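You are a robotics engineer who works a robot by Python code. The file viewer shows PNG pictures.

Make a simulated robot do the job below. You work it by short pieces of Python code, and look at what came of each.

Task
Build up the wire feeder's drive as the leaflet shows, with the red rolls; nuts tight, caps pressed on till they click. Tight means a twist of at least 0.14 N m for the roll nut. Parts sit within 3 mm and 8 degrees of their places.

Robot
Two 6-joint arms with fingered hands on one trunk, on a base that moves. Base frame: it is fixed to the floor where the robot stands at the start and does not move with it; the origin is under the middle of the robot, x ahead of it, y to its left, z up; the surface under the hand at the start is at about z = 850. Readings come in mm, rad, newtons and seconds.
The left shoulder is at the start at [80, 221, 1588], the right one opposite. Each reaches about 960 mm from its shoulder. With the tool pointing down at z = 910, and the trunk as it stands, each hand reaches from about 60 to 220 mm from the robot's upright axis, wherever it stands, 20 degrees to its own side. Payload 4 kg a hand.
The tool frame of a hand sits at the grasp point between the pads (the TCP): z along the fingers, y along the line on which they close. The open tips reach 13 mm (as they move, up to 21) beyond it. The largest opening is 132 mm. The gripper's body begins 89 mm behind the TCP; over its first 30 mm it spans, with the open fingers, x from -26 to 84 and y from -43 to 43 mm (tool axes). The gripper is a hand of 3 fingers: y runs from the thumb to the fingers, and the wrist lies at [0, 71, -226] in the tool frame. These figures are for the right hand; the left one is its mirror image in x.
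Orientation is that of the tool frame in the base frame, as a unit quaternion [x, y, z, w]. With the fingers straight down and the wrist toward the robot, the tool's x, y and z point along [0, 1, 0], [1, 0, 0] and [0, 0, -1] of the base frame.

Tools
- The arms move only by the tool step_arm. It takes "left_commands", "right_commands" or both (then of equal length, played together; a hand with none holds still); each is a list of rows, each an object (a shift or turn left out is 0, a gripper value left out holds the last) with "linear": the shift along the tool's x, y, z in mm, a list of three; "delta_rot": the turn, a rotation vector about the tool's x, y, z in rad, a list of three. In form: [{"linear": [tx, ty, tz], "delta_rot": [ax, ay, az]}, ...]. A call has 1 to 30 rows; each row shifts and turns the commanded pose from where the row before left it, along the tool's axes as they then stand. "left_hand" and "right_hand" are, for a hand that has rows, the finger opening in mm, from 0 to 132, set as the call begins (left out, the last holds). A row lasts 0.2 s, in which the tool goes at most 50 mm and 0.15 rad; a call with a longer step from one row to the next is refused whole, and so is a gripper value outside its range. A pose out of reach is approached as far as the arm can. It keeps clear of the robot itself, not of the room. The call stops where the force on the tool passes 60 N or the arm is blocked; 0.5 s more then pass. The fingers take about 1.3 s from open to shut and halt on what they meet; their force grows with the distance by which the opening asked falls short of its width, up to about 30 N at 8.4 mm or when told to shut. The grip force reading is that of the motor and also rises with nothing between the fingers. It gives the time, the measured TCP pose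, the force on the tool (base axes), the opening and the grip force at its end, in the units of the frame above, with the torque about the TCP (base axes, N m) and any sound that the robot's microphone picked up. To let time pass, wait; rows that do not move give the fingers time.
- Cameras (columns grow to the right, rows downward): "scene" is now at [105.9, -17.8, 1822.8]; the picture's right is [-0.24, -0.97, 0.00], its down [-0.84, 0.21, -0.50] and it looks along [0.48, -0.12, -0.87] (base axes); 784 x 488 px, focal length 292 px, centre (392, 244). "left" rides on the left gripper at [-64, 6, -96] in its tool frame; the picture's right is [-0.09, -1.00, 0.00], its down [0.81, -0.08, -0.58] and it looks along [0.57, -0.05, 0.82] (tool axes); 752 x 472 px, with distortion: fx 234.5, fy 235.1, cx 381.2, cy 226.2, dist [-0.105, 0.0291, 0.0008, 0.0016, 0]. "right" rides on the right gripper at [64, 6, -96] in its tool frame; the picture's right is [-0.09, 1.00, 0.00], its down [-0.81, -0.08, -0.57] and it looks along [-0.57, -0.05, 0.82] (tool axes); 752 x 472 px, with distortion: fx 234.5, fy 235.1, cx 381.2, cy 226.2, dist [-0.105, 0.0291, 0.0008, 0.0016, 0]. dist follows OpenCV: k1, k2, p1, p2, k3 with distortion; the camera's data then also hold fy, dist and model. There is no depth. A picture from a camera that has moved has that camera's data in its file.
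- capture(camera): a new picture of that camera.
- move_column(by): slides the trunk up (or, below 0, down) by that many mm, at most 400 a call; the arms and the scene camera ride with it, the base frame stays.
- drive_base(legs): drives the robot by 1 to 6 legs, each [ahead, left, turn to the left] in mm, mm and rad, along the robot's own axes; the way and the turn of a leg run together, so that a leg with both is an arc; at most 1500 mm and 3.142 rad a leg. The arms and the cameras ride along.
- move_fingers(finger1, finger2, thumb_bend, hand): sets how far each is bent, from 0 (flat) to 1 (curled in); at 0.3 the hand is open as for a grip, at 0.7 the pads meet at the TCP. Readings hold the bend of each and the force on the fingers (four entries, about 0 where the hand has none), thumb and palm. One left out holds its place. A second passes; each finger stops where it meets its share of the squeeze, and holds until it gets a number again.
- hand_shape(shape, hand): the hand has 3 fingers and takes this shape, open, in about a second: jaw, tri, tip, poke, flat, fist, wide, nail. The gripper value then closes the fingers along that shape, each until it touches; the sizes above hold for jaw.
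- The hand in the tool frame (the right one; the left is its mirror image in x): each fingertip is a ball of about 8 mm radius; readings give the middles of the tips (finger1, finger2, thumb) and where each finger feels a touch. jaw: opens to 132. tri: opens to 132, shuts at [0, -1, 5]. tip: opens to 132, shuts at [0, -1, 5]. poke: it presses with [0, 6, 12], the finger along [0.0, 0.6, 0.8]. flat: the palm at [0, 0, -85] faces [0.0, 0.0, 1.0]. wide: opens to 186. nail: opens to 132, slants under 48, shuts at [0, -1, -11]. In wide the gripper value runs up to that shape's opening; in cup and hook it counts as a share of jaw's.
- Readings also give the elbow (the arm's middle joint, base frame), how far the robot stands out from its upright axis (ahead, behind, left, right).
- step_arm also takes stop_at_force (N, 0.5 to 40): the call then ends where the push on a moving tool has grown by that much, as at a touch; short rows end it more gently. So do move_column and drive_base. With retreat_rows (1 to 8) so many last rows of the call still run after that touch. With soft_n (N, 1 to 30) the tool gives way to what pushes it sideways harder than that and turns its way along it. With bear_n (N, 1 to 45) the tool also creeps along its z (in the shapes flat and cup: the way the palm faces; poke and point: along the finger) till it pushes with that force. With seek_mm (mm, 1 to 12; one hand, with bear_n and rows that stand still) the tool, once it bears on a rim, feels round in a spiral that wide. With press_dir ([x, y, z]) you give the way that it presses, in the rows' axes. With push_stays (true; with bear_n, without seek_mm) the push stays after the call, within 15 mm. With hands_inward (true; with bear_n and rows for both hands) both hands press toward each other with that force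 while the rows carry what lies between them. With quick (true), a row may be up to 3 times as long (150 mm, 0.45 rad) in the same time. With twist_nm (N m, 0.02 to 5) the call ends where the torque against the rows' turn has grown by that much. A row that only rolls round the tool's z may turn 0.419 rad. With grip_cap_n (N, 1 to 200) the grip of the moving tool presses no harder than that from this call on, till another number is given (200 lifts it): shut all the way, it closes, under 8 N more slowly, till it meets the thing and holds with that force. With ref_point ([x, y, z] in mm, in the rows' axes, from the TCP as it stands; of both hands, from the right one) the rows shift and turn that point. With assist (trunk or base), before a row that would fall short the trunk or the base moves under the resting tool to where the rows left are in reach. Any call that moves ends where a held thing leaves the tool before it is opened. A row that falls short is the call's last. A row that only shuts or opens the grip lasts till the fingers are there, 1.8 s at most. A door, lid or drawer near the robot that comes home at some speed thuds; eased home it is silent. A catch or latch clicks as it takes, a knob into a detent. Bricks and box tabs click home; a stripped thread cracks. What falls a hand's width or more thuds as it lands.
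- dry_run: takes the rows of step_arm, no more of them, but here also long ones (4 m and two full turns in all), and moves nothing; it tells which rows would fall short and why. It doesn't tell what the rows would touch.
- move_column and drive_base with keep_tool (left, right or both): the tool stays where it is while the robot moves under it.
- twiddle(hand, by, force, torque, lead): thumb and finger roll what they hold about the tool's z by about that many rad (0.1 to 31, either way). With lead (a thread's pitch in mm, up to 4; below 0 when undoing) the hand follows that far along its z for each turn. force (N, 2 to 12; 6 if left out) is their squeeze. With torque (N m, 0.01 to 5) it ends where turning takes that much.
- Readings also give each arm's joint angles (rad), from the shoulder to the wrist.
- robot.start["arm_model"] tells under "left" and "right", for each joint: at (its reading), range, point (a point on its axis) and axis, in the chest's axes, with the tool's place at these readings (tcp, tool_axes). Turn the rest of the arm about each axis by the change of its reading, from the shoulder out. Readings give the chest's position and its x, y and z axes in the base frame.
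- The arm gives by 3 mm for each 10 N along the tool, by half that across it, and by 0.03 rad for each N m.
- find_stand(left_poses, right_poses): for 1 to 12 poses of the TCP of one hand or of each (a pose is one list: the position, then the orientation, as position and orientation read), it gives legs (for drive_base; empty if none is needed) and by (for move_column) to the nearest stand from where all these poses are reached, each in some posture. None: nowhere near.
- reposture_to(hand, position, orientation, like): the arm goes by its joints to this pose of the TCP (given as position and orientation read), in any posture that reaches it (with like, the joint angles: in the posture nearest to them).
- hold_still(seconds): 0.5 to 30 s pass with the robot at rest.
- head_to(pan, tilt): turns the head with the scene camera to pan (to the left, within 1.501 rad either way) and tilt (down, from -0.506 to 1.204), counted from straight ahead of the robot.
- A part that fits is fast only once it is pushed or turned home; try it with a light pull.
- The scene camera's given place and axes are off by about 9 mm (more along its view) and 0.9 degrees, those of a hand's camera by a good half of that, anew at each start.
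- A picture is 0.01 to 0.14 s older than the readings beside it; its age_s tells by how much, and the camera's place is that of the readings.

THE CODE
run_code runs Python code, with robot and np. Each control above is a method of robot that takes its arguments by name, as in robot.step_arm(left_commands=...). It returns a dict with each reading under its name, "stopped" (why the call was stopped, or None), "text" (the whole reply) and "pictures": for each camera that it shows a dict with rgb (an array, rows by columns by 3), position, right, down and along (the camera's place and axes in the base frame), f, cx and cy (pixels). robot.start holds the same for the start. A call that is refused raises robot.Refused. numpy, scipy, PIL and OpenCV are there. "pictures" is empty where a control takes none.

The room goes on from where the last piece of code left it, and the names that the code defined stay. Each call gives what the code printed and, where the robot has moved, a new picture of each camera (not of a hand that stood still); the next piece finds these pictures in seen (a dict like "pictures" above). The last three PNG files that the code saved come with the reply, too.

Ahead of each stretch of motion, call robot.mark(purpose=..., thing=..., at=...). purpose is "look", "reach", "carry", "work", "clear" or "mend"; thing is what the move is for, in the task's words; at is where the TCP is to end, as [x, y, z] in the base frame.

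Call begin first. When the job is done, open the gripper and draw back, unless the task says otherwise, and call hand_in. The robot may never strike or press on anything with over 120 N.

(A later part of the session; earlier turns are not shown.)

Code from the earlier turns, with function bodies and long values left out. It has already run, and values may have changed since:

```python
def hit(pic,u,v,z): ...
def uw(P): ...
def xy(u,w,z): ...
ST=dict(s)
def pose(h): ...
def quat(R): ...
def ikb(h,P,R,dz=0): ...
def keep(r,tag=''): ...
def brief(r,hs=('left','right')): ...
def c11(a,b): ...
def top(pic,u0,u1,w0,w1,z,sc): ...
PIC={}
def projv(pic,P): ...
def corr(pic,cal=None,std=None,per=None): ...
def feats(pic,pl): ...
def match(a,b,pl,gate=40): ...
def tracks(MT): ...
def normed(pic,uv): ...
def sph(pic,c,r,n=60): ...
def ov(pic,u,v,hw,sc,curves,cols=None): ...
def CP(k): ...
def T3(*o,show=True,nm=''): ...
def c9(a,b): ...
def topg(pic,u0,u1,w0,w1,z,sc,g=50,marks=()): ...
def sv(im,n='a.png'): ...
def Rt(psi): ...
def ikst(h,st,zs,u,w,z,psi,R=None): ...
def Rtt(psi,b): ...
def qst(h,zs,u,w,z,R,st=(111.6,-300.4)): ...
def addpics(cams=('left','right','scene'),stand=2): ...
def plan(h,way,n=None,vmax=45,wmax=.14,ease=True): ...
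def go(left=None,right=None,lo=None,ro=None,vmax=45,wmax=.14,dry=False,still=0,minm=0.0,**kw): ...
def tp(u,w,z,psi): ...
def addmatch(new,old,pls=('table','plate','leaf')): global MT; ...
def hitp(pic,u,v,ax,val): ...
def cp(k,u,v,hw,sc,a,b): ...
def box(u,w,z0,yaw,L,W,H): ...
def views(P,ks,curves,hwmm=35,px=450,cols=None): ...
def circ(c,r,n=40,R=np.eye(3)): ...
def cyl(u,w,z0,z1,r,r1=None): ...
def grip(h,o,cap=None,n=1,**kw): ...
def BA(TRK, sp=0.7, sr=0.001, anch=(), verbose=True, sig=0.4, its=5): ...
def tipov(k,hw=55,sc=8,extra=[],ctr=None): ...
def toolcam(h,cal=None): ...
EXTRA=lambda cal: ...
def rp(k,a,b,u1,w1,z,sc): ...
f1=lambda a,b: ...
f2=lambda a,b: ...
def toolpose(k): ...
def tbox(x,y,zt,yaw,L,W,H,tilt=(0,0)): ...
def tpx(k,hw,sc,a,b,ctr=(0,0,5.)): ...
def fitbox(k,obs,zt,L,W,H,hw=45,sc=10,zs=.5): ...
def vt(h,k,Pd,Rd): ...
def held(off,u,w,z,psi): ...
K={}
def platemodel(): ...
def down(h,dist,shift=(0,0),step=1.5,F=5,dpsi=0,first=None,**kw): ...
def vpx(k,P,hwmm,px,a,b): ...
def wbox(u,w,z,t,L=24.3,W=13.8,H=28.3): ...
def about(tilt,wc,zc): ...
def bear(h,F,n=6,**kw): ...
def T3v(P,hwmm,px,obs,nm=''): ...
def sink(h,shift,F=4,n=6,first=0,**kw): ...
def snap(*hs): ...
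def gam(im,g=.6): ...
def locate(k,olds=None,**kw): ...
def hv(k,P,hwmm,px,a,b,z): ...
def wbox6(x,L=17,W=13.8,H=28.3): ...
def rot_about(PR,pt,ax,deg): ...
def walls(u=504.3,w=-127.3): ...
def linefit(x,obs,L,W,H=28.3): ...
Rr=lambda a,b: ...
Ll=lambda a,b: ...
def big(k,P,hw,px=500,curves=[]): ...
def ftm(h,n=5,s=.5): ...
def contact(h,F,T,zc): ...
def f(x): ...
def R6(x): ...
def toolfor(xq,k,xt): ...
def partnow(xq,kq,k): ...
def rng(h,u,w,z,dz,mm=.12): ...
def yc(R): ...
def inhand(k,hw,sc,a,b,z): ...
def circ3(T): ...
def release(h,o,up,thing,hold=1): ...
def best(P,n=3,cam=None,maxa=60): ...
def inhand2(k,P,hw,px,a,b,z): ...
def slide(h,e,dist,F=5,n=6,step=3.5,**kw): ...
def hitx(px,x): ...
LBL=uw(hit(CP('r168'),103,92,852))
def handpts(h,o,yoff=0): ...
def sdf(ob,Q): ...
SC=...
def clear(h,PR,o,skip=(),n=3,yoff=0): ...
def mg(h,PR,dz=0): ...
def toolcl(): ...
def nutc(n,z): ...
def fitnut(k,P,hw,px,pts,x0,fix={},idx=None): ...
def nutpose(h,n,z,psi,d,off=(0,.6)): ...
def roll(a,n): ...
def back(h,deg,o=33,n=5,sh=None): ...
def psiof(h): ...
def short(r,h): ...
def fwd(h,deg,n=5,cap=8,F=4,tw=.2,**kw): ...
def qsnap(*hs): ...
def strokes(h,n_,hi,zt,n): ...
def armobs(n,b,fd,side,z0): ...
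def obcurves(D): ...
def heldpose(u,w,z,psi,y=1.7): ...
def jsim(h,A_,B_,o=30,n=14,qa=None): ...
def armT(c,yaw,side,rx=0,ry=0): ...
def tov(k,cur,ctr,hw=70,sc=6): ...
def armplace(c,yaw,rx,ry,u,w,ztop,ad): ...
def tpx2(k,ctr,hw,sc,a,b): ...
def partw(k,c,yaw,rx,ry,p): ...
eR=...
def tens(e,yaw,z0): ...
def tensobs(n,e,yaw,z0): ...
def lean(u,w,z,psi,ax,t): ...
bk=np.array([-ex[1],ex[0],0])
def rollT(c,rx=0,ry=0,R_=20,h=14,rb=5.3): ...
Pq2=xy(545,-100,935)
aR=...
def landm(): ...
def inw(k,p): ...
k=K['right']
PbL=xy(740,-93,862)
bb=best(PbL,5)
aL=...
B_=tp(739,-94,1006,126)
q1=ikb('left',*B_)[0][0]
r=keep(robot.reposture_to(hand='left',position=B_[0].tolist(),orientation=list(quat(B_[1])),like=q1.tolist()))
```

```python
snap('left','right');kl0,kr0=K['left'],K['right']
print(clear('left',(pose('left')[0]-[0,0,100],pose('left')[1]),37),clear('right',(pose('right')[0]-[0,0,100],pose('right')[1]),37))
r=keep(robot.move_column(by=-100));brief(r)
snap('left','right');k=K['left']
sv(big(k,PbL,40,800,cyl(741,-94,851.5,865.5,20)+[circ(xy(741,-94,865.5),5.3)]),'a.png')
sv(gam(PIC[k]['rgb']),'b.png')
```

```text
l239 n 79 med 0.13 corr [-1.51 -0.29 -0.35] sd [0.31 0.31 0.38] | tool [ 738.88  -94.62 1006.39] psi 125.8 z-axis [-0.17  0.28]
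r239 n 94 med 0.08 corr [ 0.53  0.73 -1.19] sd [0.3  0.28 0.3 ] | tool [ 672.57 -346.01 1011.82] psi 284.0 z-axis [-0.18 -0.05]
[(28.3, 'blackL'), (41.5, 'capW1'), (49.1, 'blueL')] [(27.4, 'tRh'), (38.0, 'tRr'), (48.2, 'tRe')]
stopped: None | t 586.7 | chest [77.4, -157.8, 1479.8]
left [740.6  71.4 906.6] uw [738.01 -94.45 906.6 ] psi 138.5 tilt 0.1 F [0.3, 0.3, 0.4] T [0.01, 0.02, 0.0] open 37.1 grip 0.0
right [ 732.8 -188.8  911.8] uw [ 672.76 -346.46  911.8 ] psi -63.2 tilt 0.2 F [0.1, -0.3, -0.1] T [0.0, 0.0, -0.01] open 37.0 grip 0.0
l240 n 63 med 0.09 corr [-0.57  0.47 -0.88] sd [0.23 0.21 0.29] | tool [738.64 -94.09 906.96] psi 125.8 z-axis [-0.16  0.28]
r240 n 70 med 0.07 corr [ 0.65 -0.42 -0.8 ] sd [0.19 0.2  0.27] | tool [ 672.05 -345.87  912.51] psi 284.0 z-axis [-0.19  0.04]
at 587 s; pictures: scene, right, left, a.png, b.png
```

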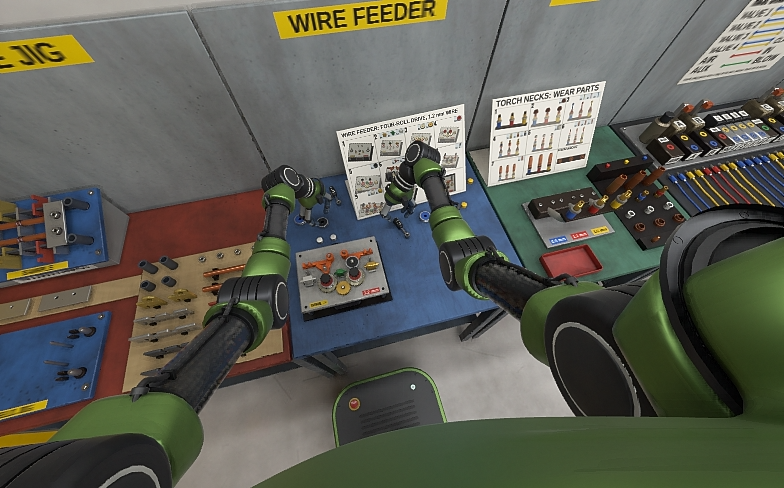

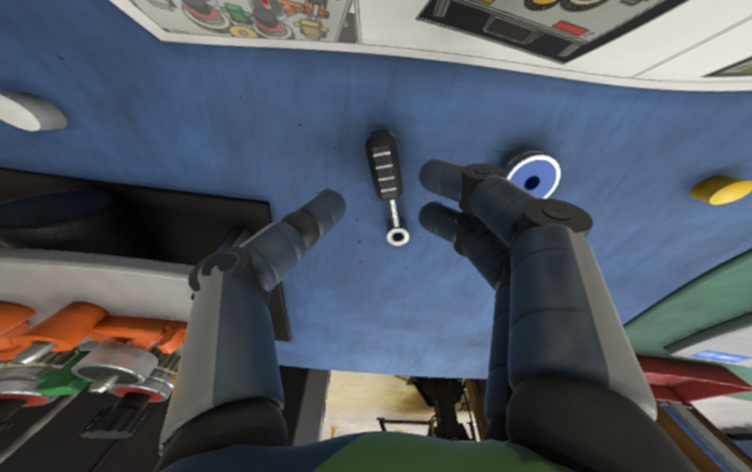

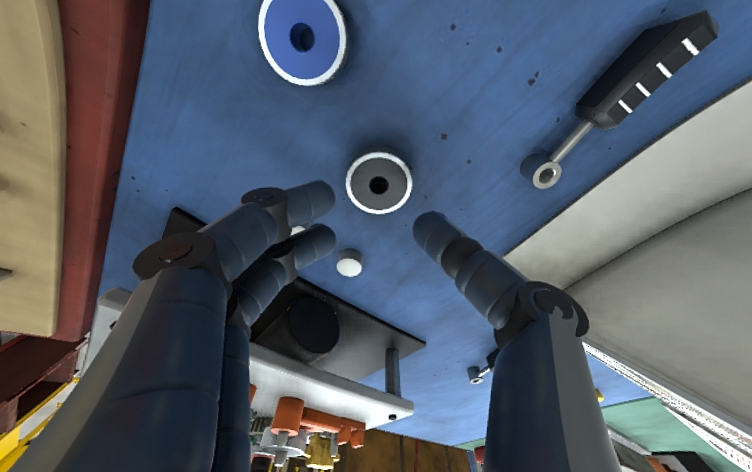

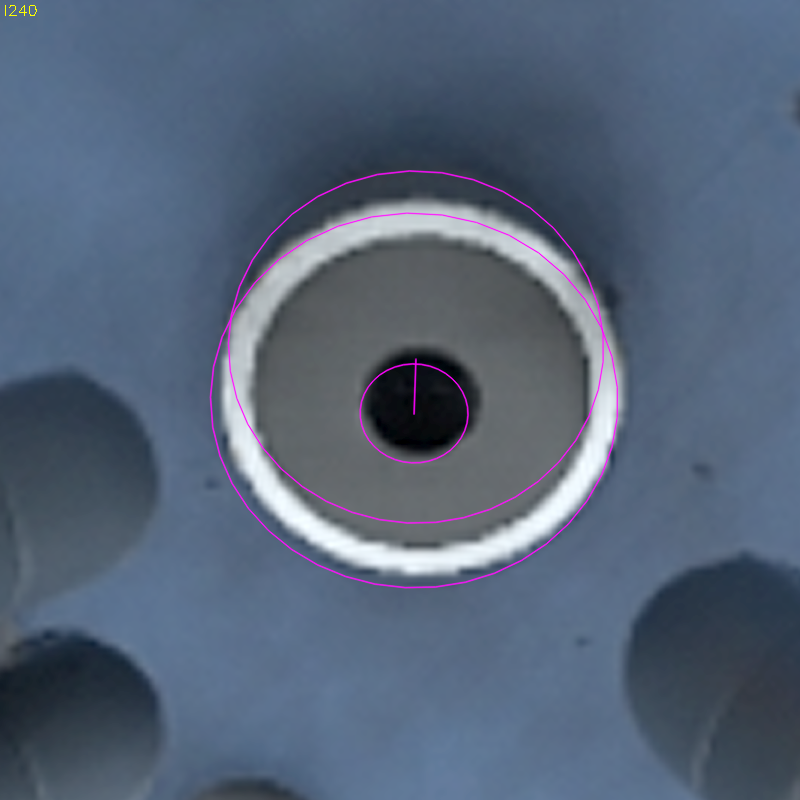

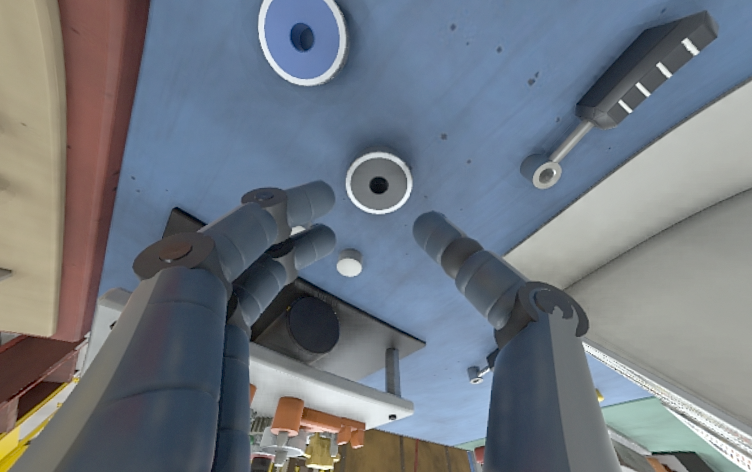

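```python
b=hv(k,PbL,40,800,421,400,865.4);print(b)
T=vt('left',k,*held((2.2,1.0),b[0],b[1],866.0,126));print(uw(T[0]),mg('left',T))
r=go(left=[(T[0]+[0,0,20],T[1])],lo=50,vmax=9)
r=go(left=[T],vmax=9,stop_at_force=5)
r=grip('left',0,cap=22,n=1)
snap('left');k=K['left']
sv(tov(k,rollT([2.2,1.5,0.6]),[0,0,5],60,7),'a.png')
```

```text
[742.56 -93.61 865.4 ]
[744.3  -93.49 865.64] 0.54
stopped: None | t 588.0 | chest [77.8, -157.7, 1479.8]
left [746.4  75.1 885.6] uw [744.49 -92.13 885.6 ] psi 139.0 tilt 0.4 F [-0.2, 0.6, 0.3] T [0.03, 0.01, -0.02] open 50.0 grip 0.0
  > left joints allow a turn about the tool's z of: [0.349, -0.524]
stopped: None | t 589.5 | chest [77.7, -157.7, 1479.8]
left [747.4  72.5 865.3] uw [744.89 -94.89 865.3 ] psi 139.0 tilt 0.4 F [-0.1, -0.3, 0.0] T [0.0, 0.02, -0.01] open 50.0 grip 0.1
  > left joints allow a turn about the tool's z of: [0.175, -0.524]
stopped: None | t 591.0 | chest [77.9, -157.8, 1479.8]
left [747.6  72.6 865.1] uw [745.11 -94.83 865.1 ] psi 139.0 tilt 0.4 F [0.1, 0.1, 0.2] T [0.02, -0.01, 0.01] open 33.0 grip 15.9
  > left joints allow a turn about the tool's z of: [0.175, -0.524]
  tips [[-11.6, 22.6, 4.8], [11.9, 25.7, 6.0], [-0.3, -23.8, 4.0]] ff [4.9, 5.2, 0.1, 0.1, 10.3, 0.1] [('left_touch', [[-9.4, 17.4, 5.4], [8.7, 19.7, 4.4], [0.4, -18.3, 3.8]])]
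l241 n 49 med 0.12 corr [-0.12 -1.87 -0.18] sd [0.32 0.31 0.33] | tool [743.55 -97.24 864.02] psi 126.2 z-axis [ 0.06 -0.32]
at 591 s; pictures: scene, left, a.png
```

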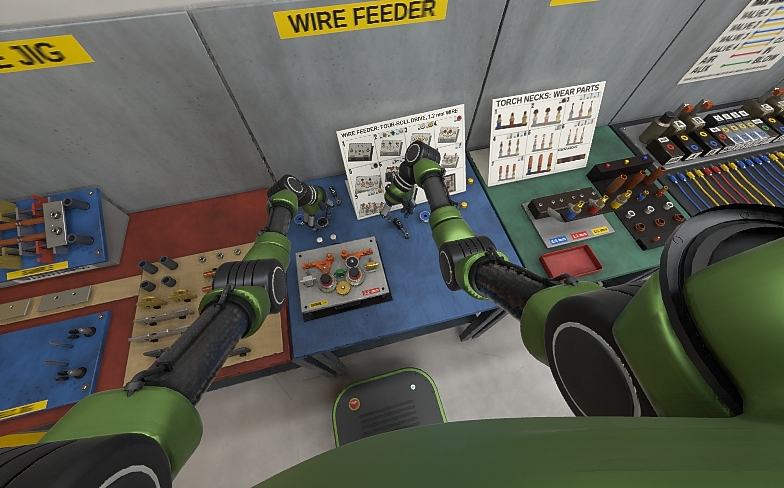

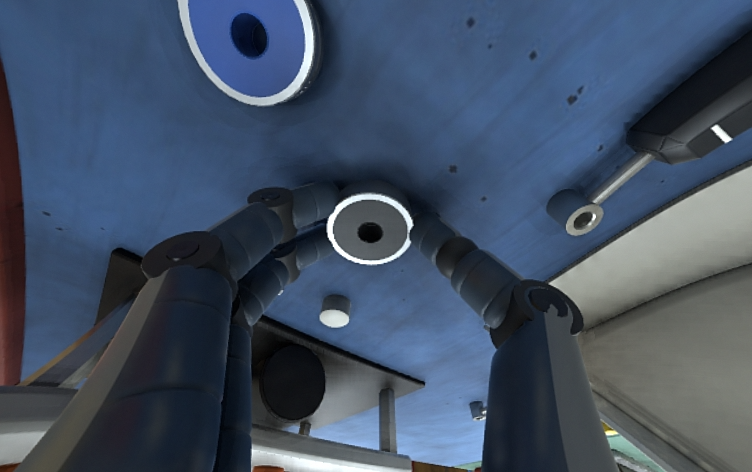

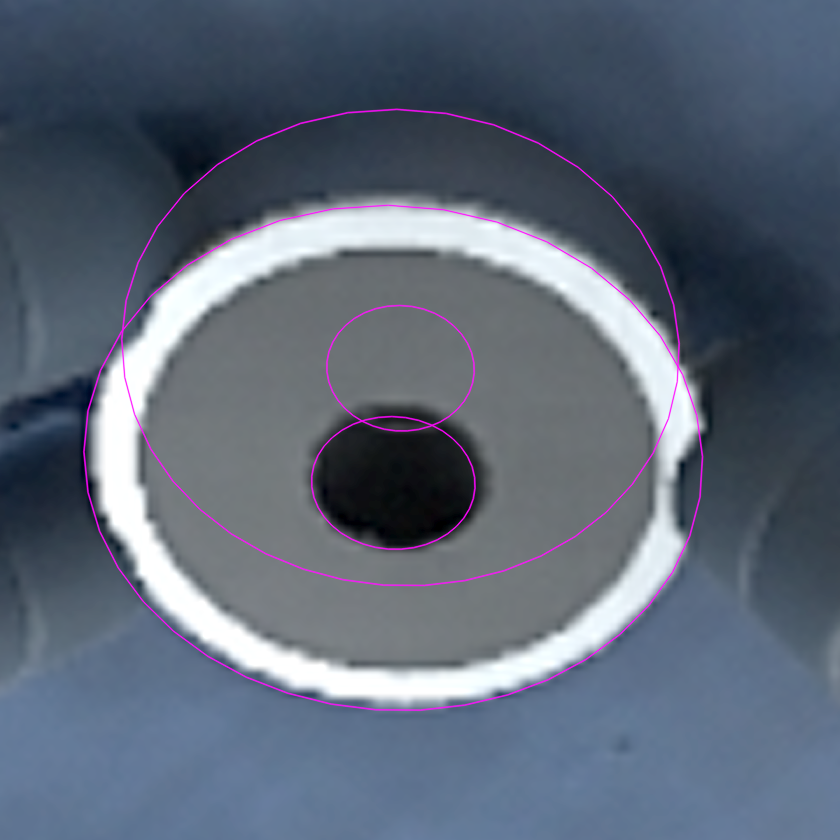

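```python
cL=hit(toolcam('left'),*tpx2(k,[0,0,5],60,7,399,476),0.2);print(cL)
SC['blackL']=('c',aL[0],aL[1],933.5,947.5,20)
sk=('Rst1','Rst2','Lst1','Lst2','Rab','Lab','Rbar','Lbar','gearL','gearR','blackL')
for psi in (78,81,84,87,90,108,112):
    print(psi,[clear('left',held(cL,523.8,-87.5,z,psi),34,n=2,skip=sk) for z in (947.5,955)],clear('left',held(cL,523.8,-87.5,947.5,psi),40,n=1,skip=sk),mg('left',held(cL,523.8,-87.5,985,psi)))
```

```text
[1.21 1.15 0.2 ]
78 [[(-0.8, 'sockM'), (2.7, 'sockL')], [(1.7, 'sockM'), (3.9, 'sockLt')]] [(-1.4, 'sockM')] 0.11
81 [[(0.9, 'sockM'), (1.5, 'sockL')], [(2.8, 'sockM'), (3.0, 'sockLt')]] [(0.4, 'sockL')] 0.14
84 [[(0.3, 'sockLt'), (0.6, 'sockL')], [(2.3, 'sockLt'), (4.1, 'sockM')]] [(-0.8, 'sockL')] 0.17
87 [[(-1.1, 'sockLt'), (0.0, 'sockL')], [(1.7, 'sockLt'), (4.7, 'sockL')]] [(-1.7, 'sockL')] 0.2
90 [[(-2.3, 'sockLt'), (-0.1, 'sockL')], [(1.2, 'sockLt'), (4.7, 'sockL')]] [(-2.6, 'sockLt')] 0.23
108 [[(-1.8, 'sockLt'), (1.7, 'redL')], [(2.2, 'redL'), (2.9, 'sockLt')]] [(-3.9, 'sockLt')] 0.41
112 [[(-0.8, 'sockLt'), (-0.0, 'redL')], [(0.6, 'redL'), (4.0, 'sockLt')]] [(-2.6, 'sockLt')] 0.45
at 591 s; pictures: none, as the robot has not moved
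```

```python
H=held(cL,523.5,-87.3,976,82.5);P,R=pose('left')
robot.mark(purpose='carry',thing='black pressure roll (left)',at=held(cL,523.5,-87.3,950,82.5)[0].tolist())
way=[(P+[0,0,40],R),tp(690,-92,975,112),tp(560,-88,992,90),(H[0]+[0,0,11],H[1]),H]
r=go(left=way,vmax=36,wmax=.11,still=1)
snap('left');k=K['left']
sv(tov(k,rollT(cL),[0,0,5],60,7),'a.png')
Pz=xy(545,-95,945)
sv(big(k,Pz,70,1100,landm()+cyl(aL[0],aL[1],935.3,957,4.8,3)+[circ(xy(aR[0],aR[1],957),3),circ(xy(aR[0],aR[1],947.5),20)]),'b.png');print(inw(k,cL+[0,0,14]))
```

```text
stopped: None | t 593.7 | chest [77.0, -157.7, 1479.8]
left [529.7  30.6 976.3] uw [523.32 -87.51 976.3 ] psi 94.9 tilt 0.4 F [0.1, 0.3, -0.5] T [0.01, -0.01, 0.0] open 33.0 grip 22.4
  > left joints allow a turn about the tool's z of: [0.175, -1.222]
l242 n 77 med 0.16 corr [0.67 0.08 0.6 ] sd [0.25 0.27 0.27] | tool [524.66 -86.25 978.47] psi 82.0 z-axis [-0.3  0.5]
[523.54 -84.82 964.28]
at 594 s; pictures: scene, left, a.png, b.png
```

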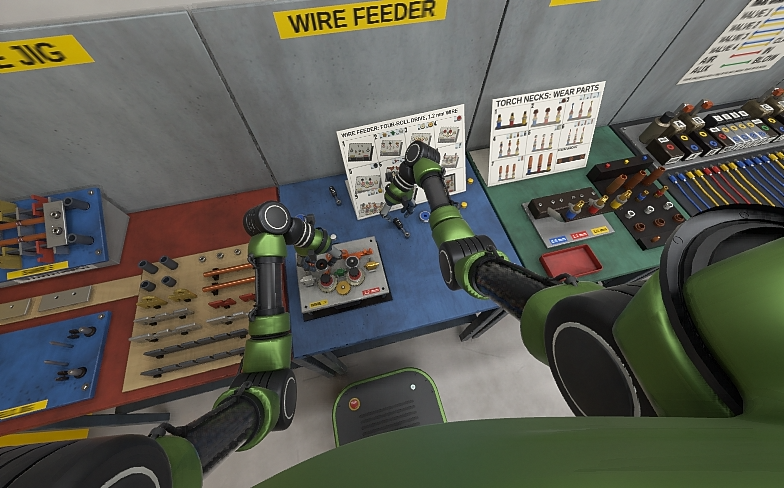

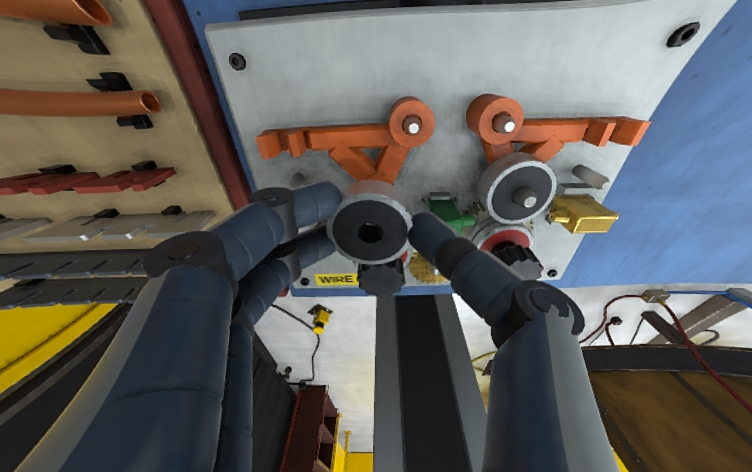

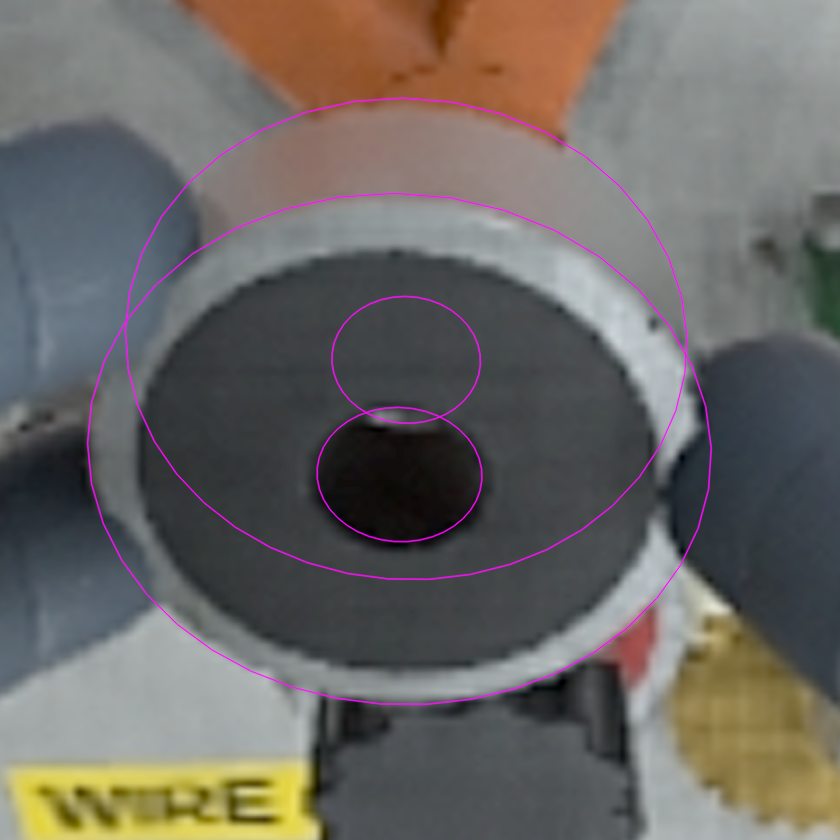

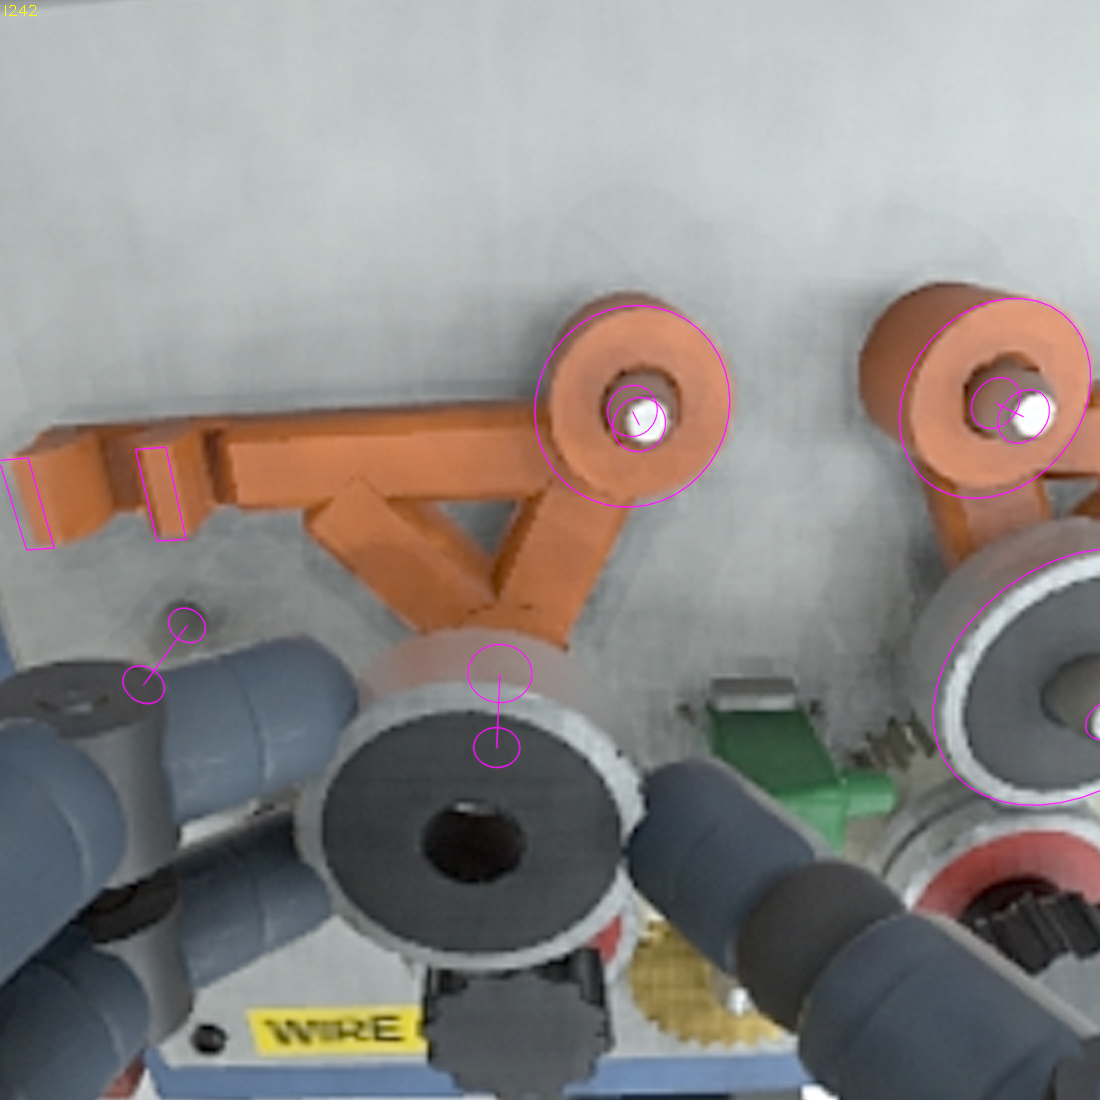

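```python
cL=hit(toolcam('left'),*tpx2(k,[0,0,5],60,7,399,478),1.4);print(cL,inw(k,cL+[0,0,14]))
T=vt('left',k,*held(cL,523.9,-88.1,974.7,82.3));print(uw(T[0])-uw(pose('left')[0]))
r=go(left=[T],still=1)
snap('left');k=K['left'];print(inw(k,cL+[0,0,14]))
sv(big(k,Pz,70,1100,landm()+cyl(aL[0],aL[1],935.3,957,4.8,3)+[circ(xy(aR[0],aR[1],957),3),circ(xy(aR[0],aR[1],947.5),20)]),'b.png')
```

```text
[2.24 1.12 1.4 ] [522.51 -84.7  963.09]
[ 1.31 -3.26 -3.77]
stopped: None | t 594.3 | chest [75.9, -158.1, 1479.1]
left [532.4  27.7 973.4] uw [525.31 -90.94 973.4 ] psi 95.4 tilt 0.2 F [1.5, -0.5, -0.5] T [-0.03, 0.01, 0.0] open 33.0 grip 21.7
  > left joints allow a turn about the tool's z of: [0.175, -1.222]
l243 n 73 med 0.14 corr [ 0.99  0.41 -0.01] sd [0.28 0.24 0.25] | tool [525.98 -88.9  974.76] psi 82.5 z-axis [-0.14 -0.05]
[523.87 -87.51 959.36]
at 594 s; pictures: scene, left, b.png
```

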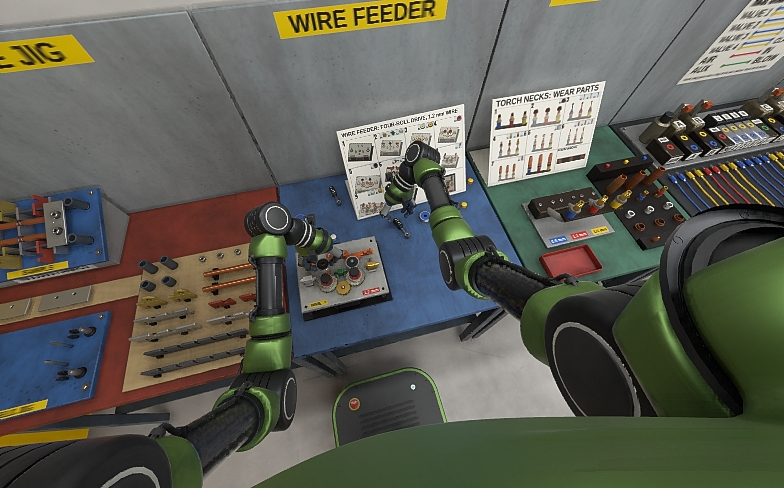

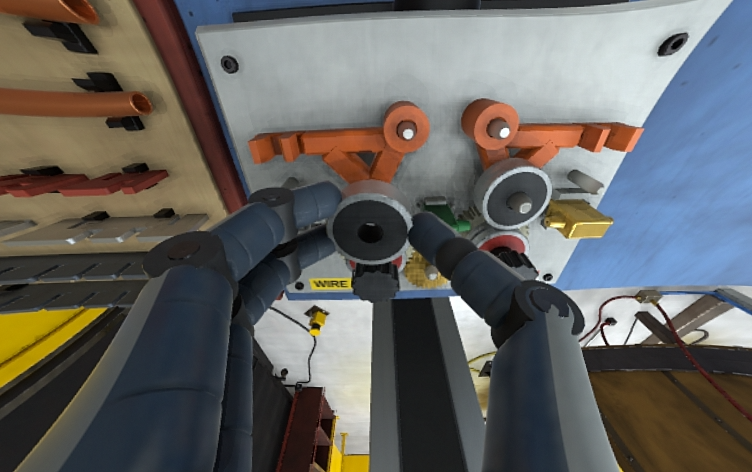

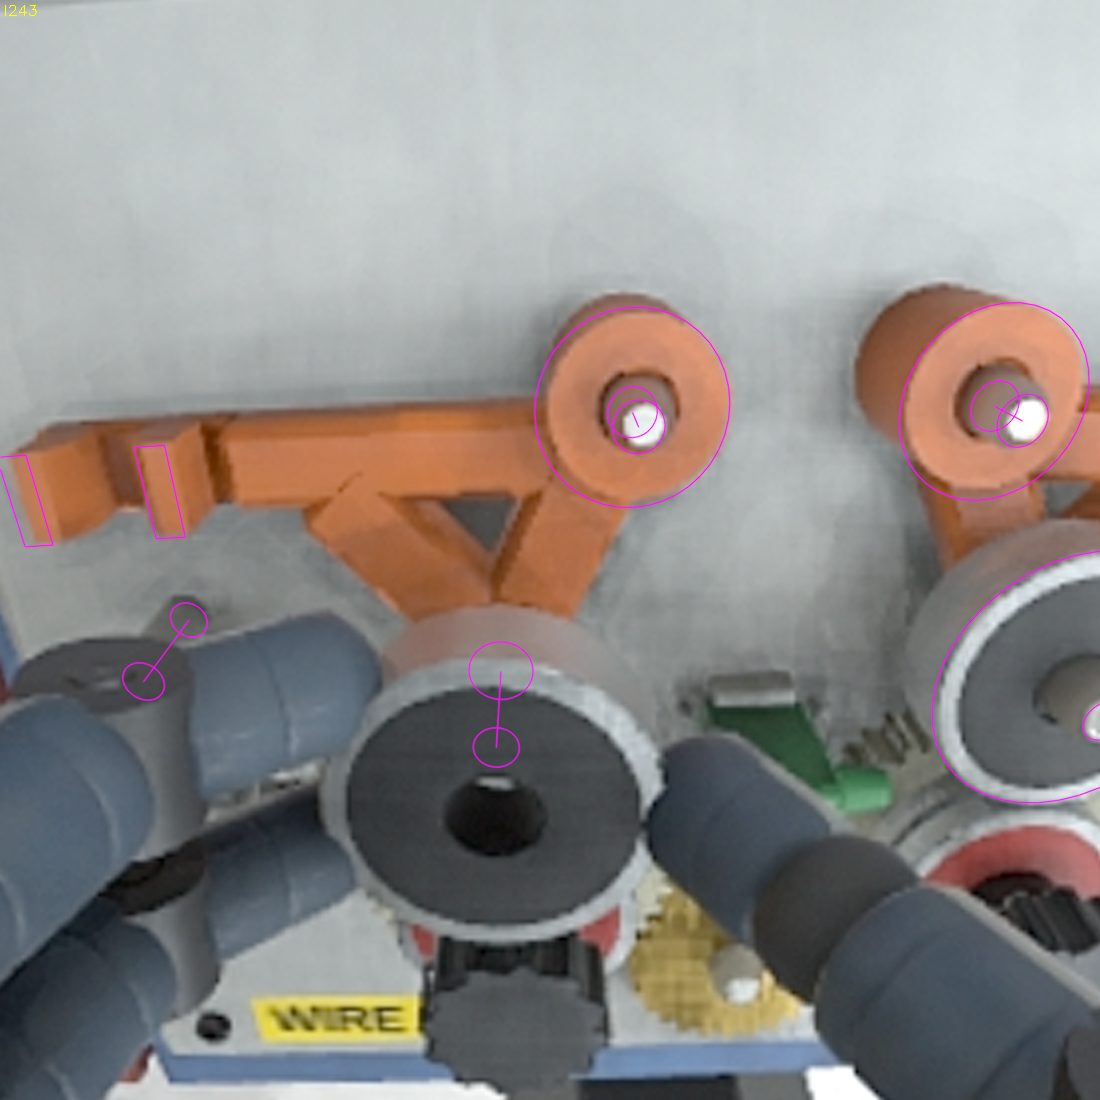

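```python
r=slide('left',(0.1,-0.2),10,F=4,n=3,step=1.5)
snap('left');k=K['left'];print(inw(k,cL+[0,0,14]))
sv(big(k,Pz,70,1100,landm()+cyl(aL[0],aL[1],935.3,957,4.8,3)+[circ(xy(523.8,-87.5,947.5),20),circ(xy(aR[0],aR[1],947.5),20)]),'b.png')
```

```text
stopped: None | t 596.9 | chest [75.7, -158.2, 1479.1]
left [534.   28.5 947.7] uw [527.04 -90.52 947.7 ] psi 95.4 tilt 0.2 F [-1.5, -0.8, 0.8] T [0.03, 0.05, -0.03] open 33.0 grip 21.9
  > left joints allow a turn about the tool's z of: [0.349, -1.222]
  sank 25.699999999999932 ff [9.7, 11.1, 0.0, 0.0, 20.2, 0.0]
l244 n 114 med 0.11 corr [-0.43  1.12  1.89] sd [0.13 0.16 0.24] | tool [526.08 -89.71 948.93] psi 82.5 z-axis [-0.03 -0.06]
[524.   -88.32 933.53]
at 597 s; pictures: scene, left, b.png
```

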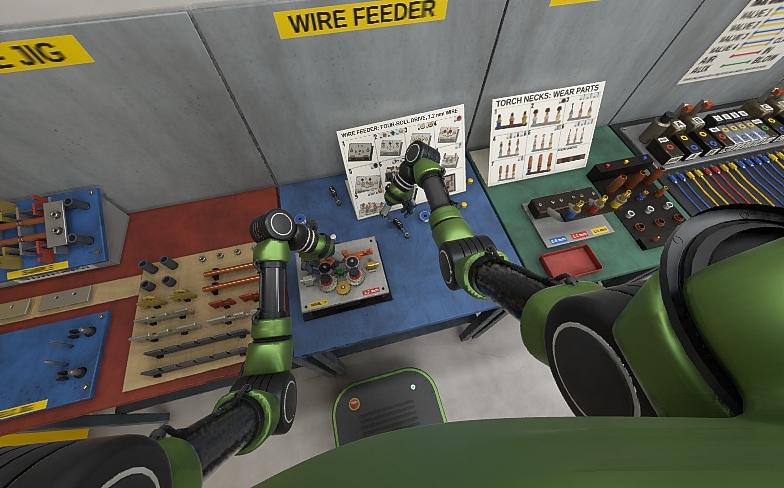

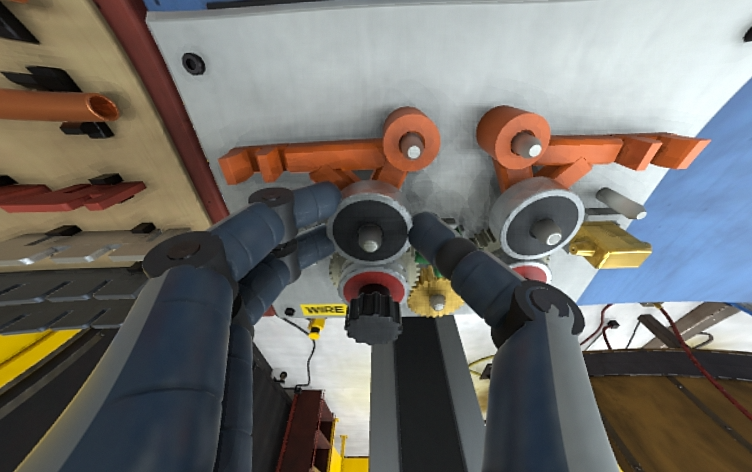

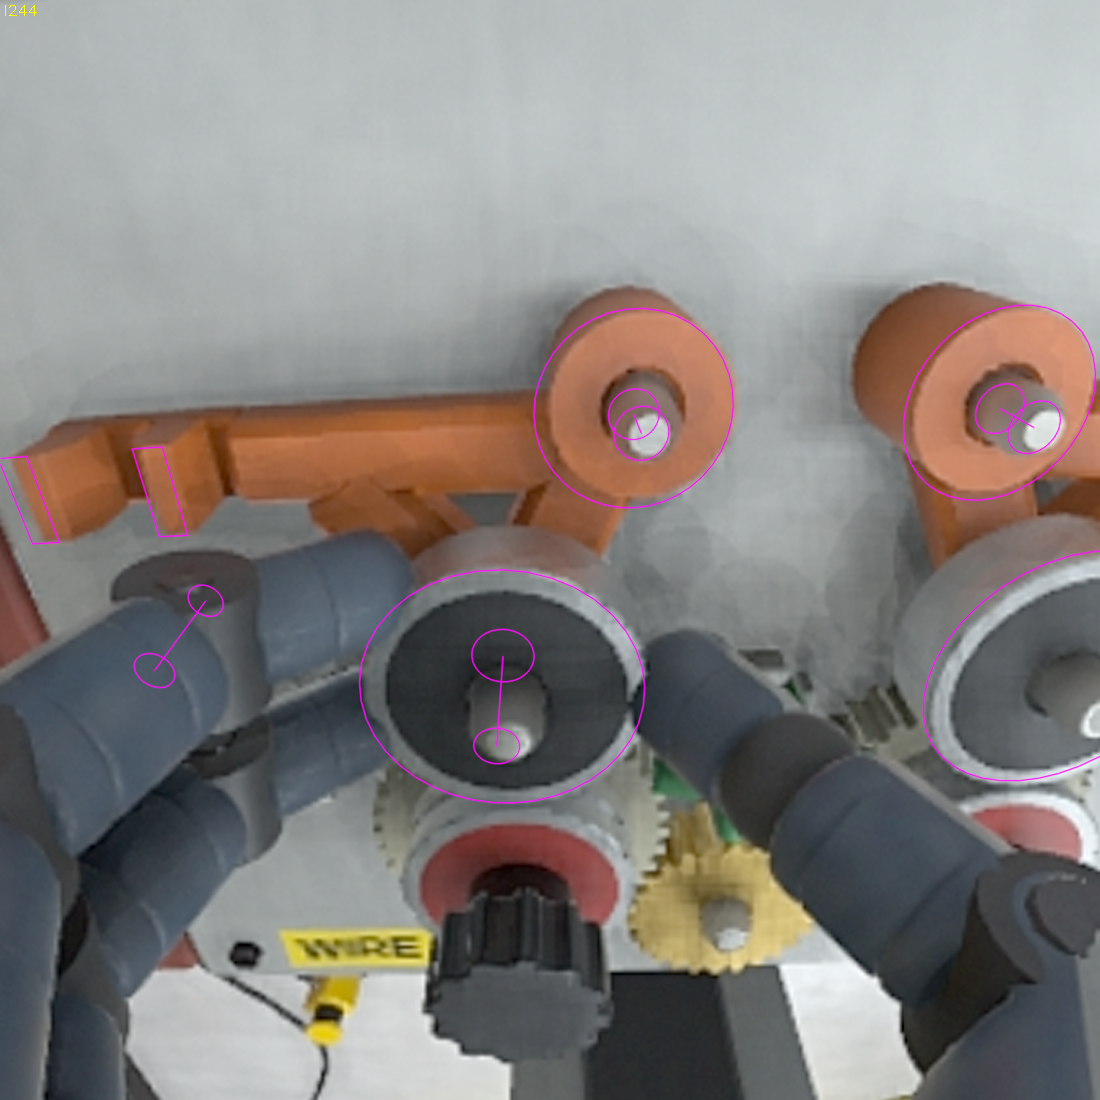

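```python
PL0=tp(640.6,10.3,1010,196)
S=handpts('left',37)
ims=[]
for k_ in('r229','r232'):
    p=CP(k_);Q=PL0[0]+S[:63,:3]@PL0[1].T
    cur=[sph(p,q,r_) for q,r_ in zip(Q[[42,48,55,62,0,6,13]],S[[42,48,55,62,0,6,13],3])]
    ims.append(gam(ov(p,110,340,130,3.4,cur,[(255,0,255)]*99),.6))
sv(np.hstack(ims),'a.png')
A1=T3(('l239',597,77),('l240',752,82) ) if False else None
cur=[[xy(*LBL),xy(*(LBL+bk*190))],[xy(*LBL),xy(*(LBL+bk*150+[0,0,270]))],[xy(*(LBL+bk*190)),xy(*(LBL+bk*190+[0,0,100]))],[xy(*(LBL+bk*20+[0,0,40])),xy(*(LBL+bk*190+[0,0,40]))],[xy(*(LBL+bk*45+[0,0,80])),xy(*(LBL+bk*190+[0,0,80]))]]
cur=[np.linspace(c[0],c[1],20) for c in cur]
sv(np.hstack([gam(ov(CP(k_),580,200,170,2.6,cur,[(255,0,255)]*99),.7) for k_ in('l239','l240')]),'b.png')
```

```text
code20:14: RuntimeWarning: invalid value encountered in cast
  else: cv2.polylines(im,[np.round(q*16).astype(np.int32)],False,col,1,cv2.LINE_AA,4)
at 597 s; pictures: a.png, b.png
```

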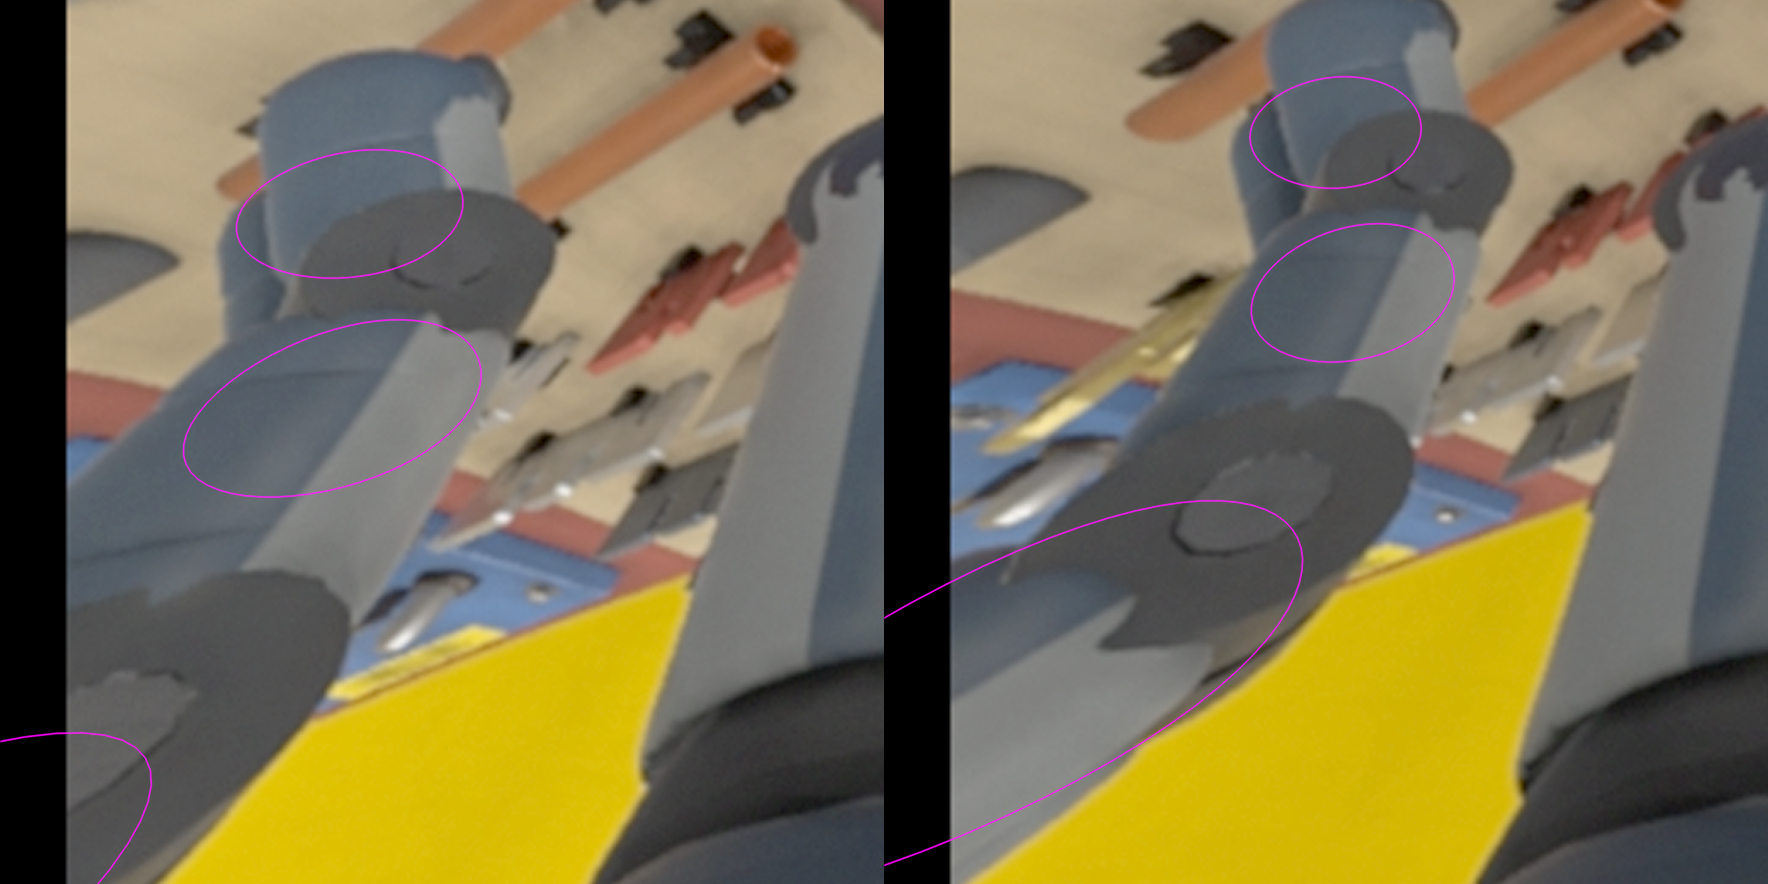

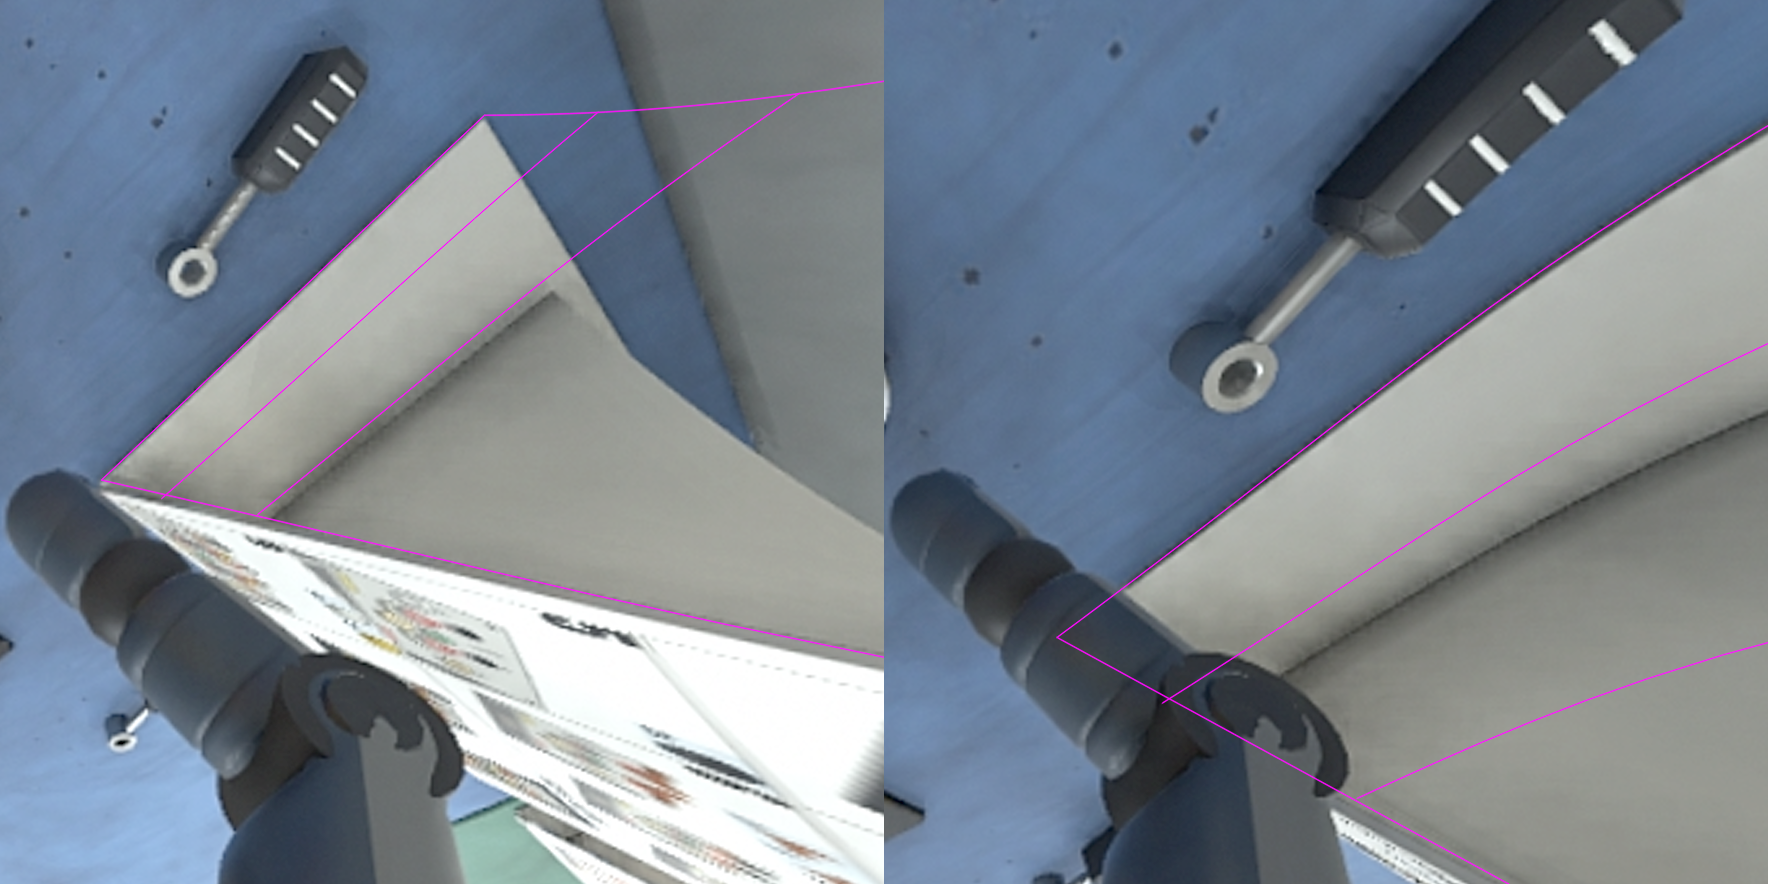

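```python
f_=lambda a,b:(580-170+a/2.6,200-170+b/2.6)
for k_,pts in(('l239',[(555,293),(400,405),(275,510),(484,119),(630,352)]),('l240',[(1765-884,412),(1500-884,545),(1285-884,675)])):
    print(k_,[uw(hit(CP(k_),*f_(a,b),853)).round(0) for a,b in pts])
print('l241',[uw(hit(CP('l241'),a,b,853)).round(0) for a,b in[(585,325),(660,288),(750,247)]])
```

```text
l239 [array([ 916., -288.,  853.]), array([ 847., -287.,  853.]), array([ 777., -294.,  853.]), array([ 919., -203.,  853.]), array([ 930., -341.,  853.])]
l240 [array([ 904., -288.,  853.]), array([ 849., -293.,  853.]), array([ 775., -299.,  853.])]
l241 [array([ 778., -289.,  853.]), array([ 831., -284.,  853.]), array([ 872., -274.,  853.])]
at 597 s; pictures: none, as the robot has not moved
```

```python
for dz in(-180,-210,-240,-270,-300,-330):
    print(dz,'tensL',[(t,mg('left',lean(867,-150,868,102.3,12.3,t),dz)) for t in(5,10,15,20)],'yelB',rng('right',791,-666,864,dz,.15),'|',rng('right',791,-666,900,dz,.15))
for dz in(-40,-80,-100,-120):
    print(dz,'placeL',[(t,mg('left',lean(584.5,-36.3,965,90,0,t),dz)) for t in(10,15,20)],'yelA',rng('right',693,-598,864,dz,.15),'axR',rng('right',524,-168,980,dz,.15),'axL',rng('right',524,-88,980,dz,.15),'capW',rng('left',673,-98,864,dz,.15),'piv',rng('left',561,-128,975,dz,.15))
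```

```text
-180 tensL [(5, None), (10, None), (15, None), (20, 0.46)] yelB 110-145,175-210 | 100-140,175-215
-210 tensL [(5, None), (10, None), (15, 0.28), (20, 0.6)] yelB 100-140,175-215 | 95-140,175-225
-240 tensL [(5, None), (10, None), (15, 0.48), (20, 0.69)] yelB 95-140,175-220 | 90-140,175-230
-270 tensL [(5, None), (10, None), (15, 0.57), (20, 0.75)] yelB 90-140,175-225 | 85-140,175-230
-300 tensL [(5, None), (10, 0.31), (15, 0.63), (20, 0.72)] yelB 85-140,175-230 | 80-140,175-235
-330 tensL [(5, None), (10, 0.41), (15, 0.66), (20, 0.67)] yelB 85-140,175-235 | 80-140,175-235
-40 placeL [(10, 0.26), (15, 0.32), (20, 0.4)] yelA 65-145,175-260 axR 135-190,225-280 axL 140-200,235-295 capW 60-150,180-295 piv 85-140,175-235
-80 placeL [(10, 0.17), (15, 0.24), (20, 0.31)] yelA 60-145,175-275 axR 145-190,230-275 axL 145-195,235-285 capW 60-150,180-275 piv 90-140,180-225
-100 placeL [(10, 0.13), (15, 0.19), (20, 0.26)] yelA 60-145,175-285 axR 150-190,230-270 axL 150-195,235-280 capW 65-150,180-270 piv 95-140,180-220
-120 placeL [(10, 0.09), (15, 0.15), (20, 0.22)] yelA 60-145,175-270 axR 155-185,230-265 axL 155-195,240-275 capW 70-150,180-260 piv 100-135,180-215
at 597 s; pictures: none, as the robot has not moved
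```

```python
r=release('left',39,45,'black pressure roll (left)',hold=2)
qsnap('left');k=K['left']
sv(big(k,xy(545,-125,945),100,1100,landm()+[circ(xy(524,-88.3,947.5),20),circ(xy(aR[0],aR[1],947.5),20)]),'b.png')
k='r240';Pt2=xy(650,-355,865)
sv(big(k,Pt2,60,900,tens(eR,19.5,851.5)),'a.png')
W_=lean(855,-128,1150,102.3,12.3,15);print(mg('left',W_),clear('left',W_,34),clear('left',(W_[0]-[0,0,240],W_[1]),34))
go(left=[tp(580,-80,1030,92),W_],dry=True)
```

```text
stopped: None | t 599.1 | chest [75.9, -158.3, 1479.1]
left [533.9  28.9 993. ] uw [527.03 -90.1  993.  ] psi 95.4 tilt 0.2 F [-0.2, 0.0, -0.4] T [-0.01, 0.01, 0.0] open 38.4 grip 0.1
  > left joints allow a turn about the tool's z of: [0.175, -1.222]
0.66 [(44.9, 'wall'), (51.4, 'leaflet'), (263.8, 'tLh')] [(15.3, 'leaflet'), (24.9, 'tLh'), (34.6, 'tLr')]
left n 10 margins [0.15 0.17 0.21 0.25 0.31 0.37 0.44 0.53 0.62 0.66] q7 1.88
every row is in reach
left fingertips at the last pose, as now bent (base frame): [[861.0, 94.0, 1147.0], [840.0, 84.0, 1140.0], [873.0, 39.0, 1145.0]]
at 599 s; pictures: scene, left, b.png, a.png
```

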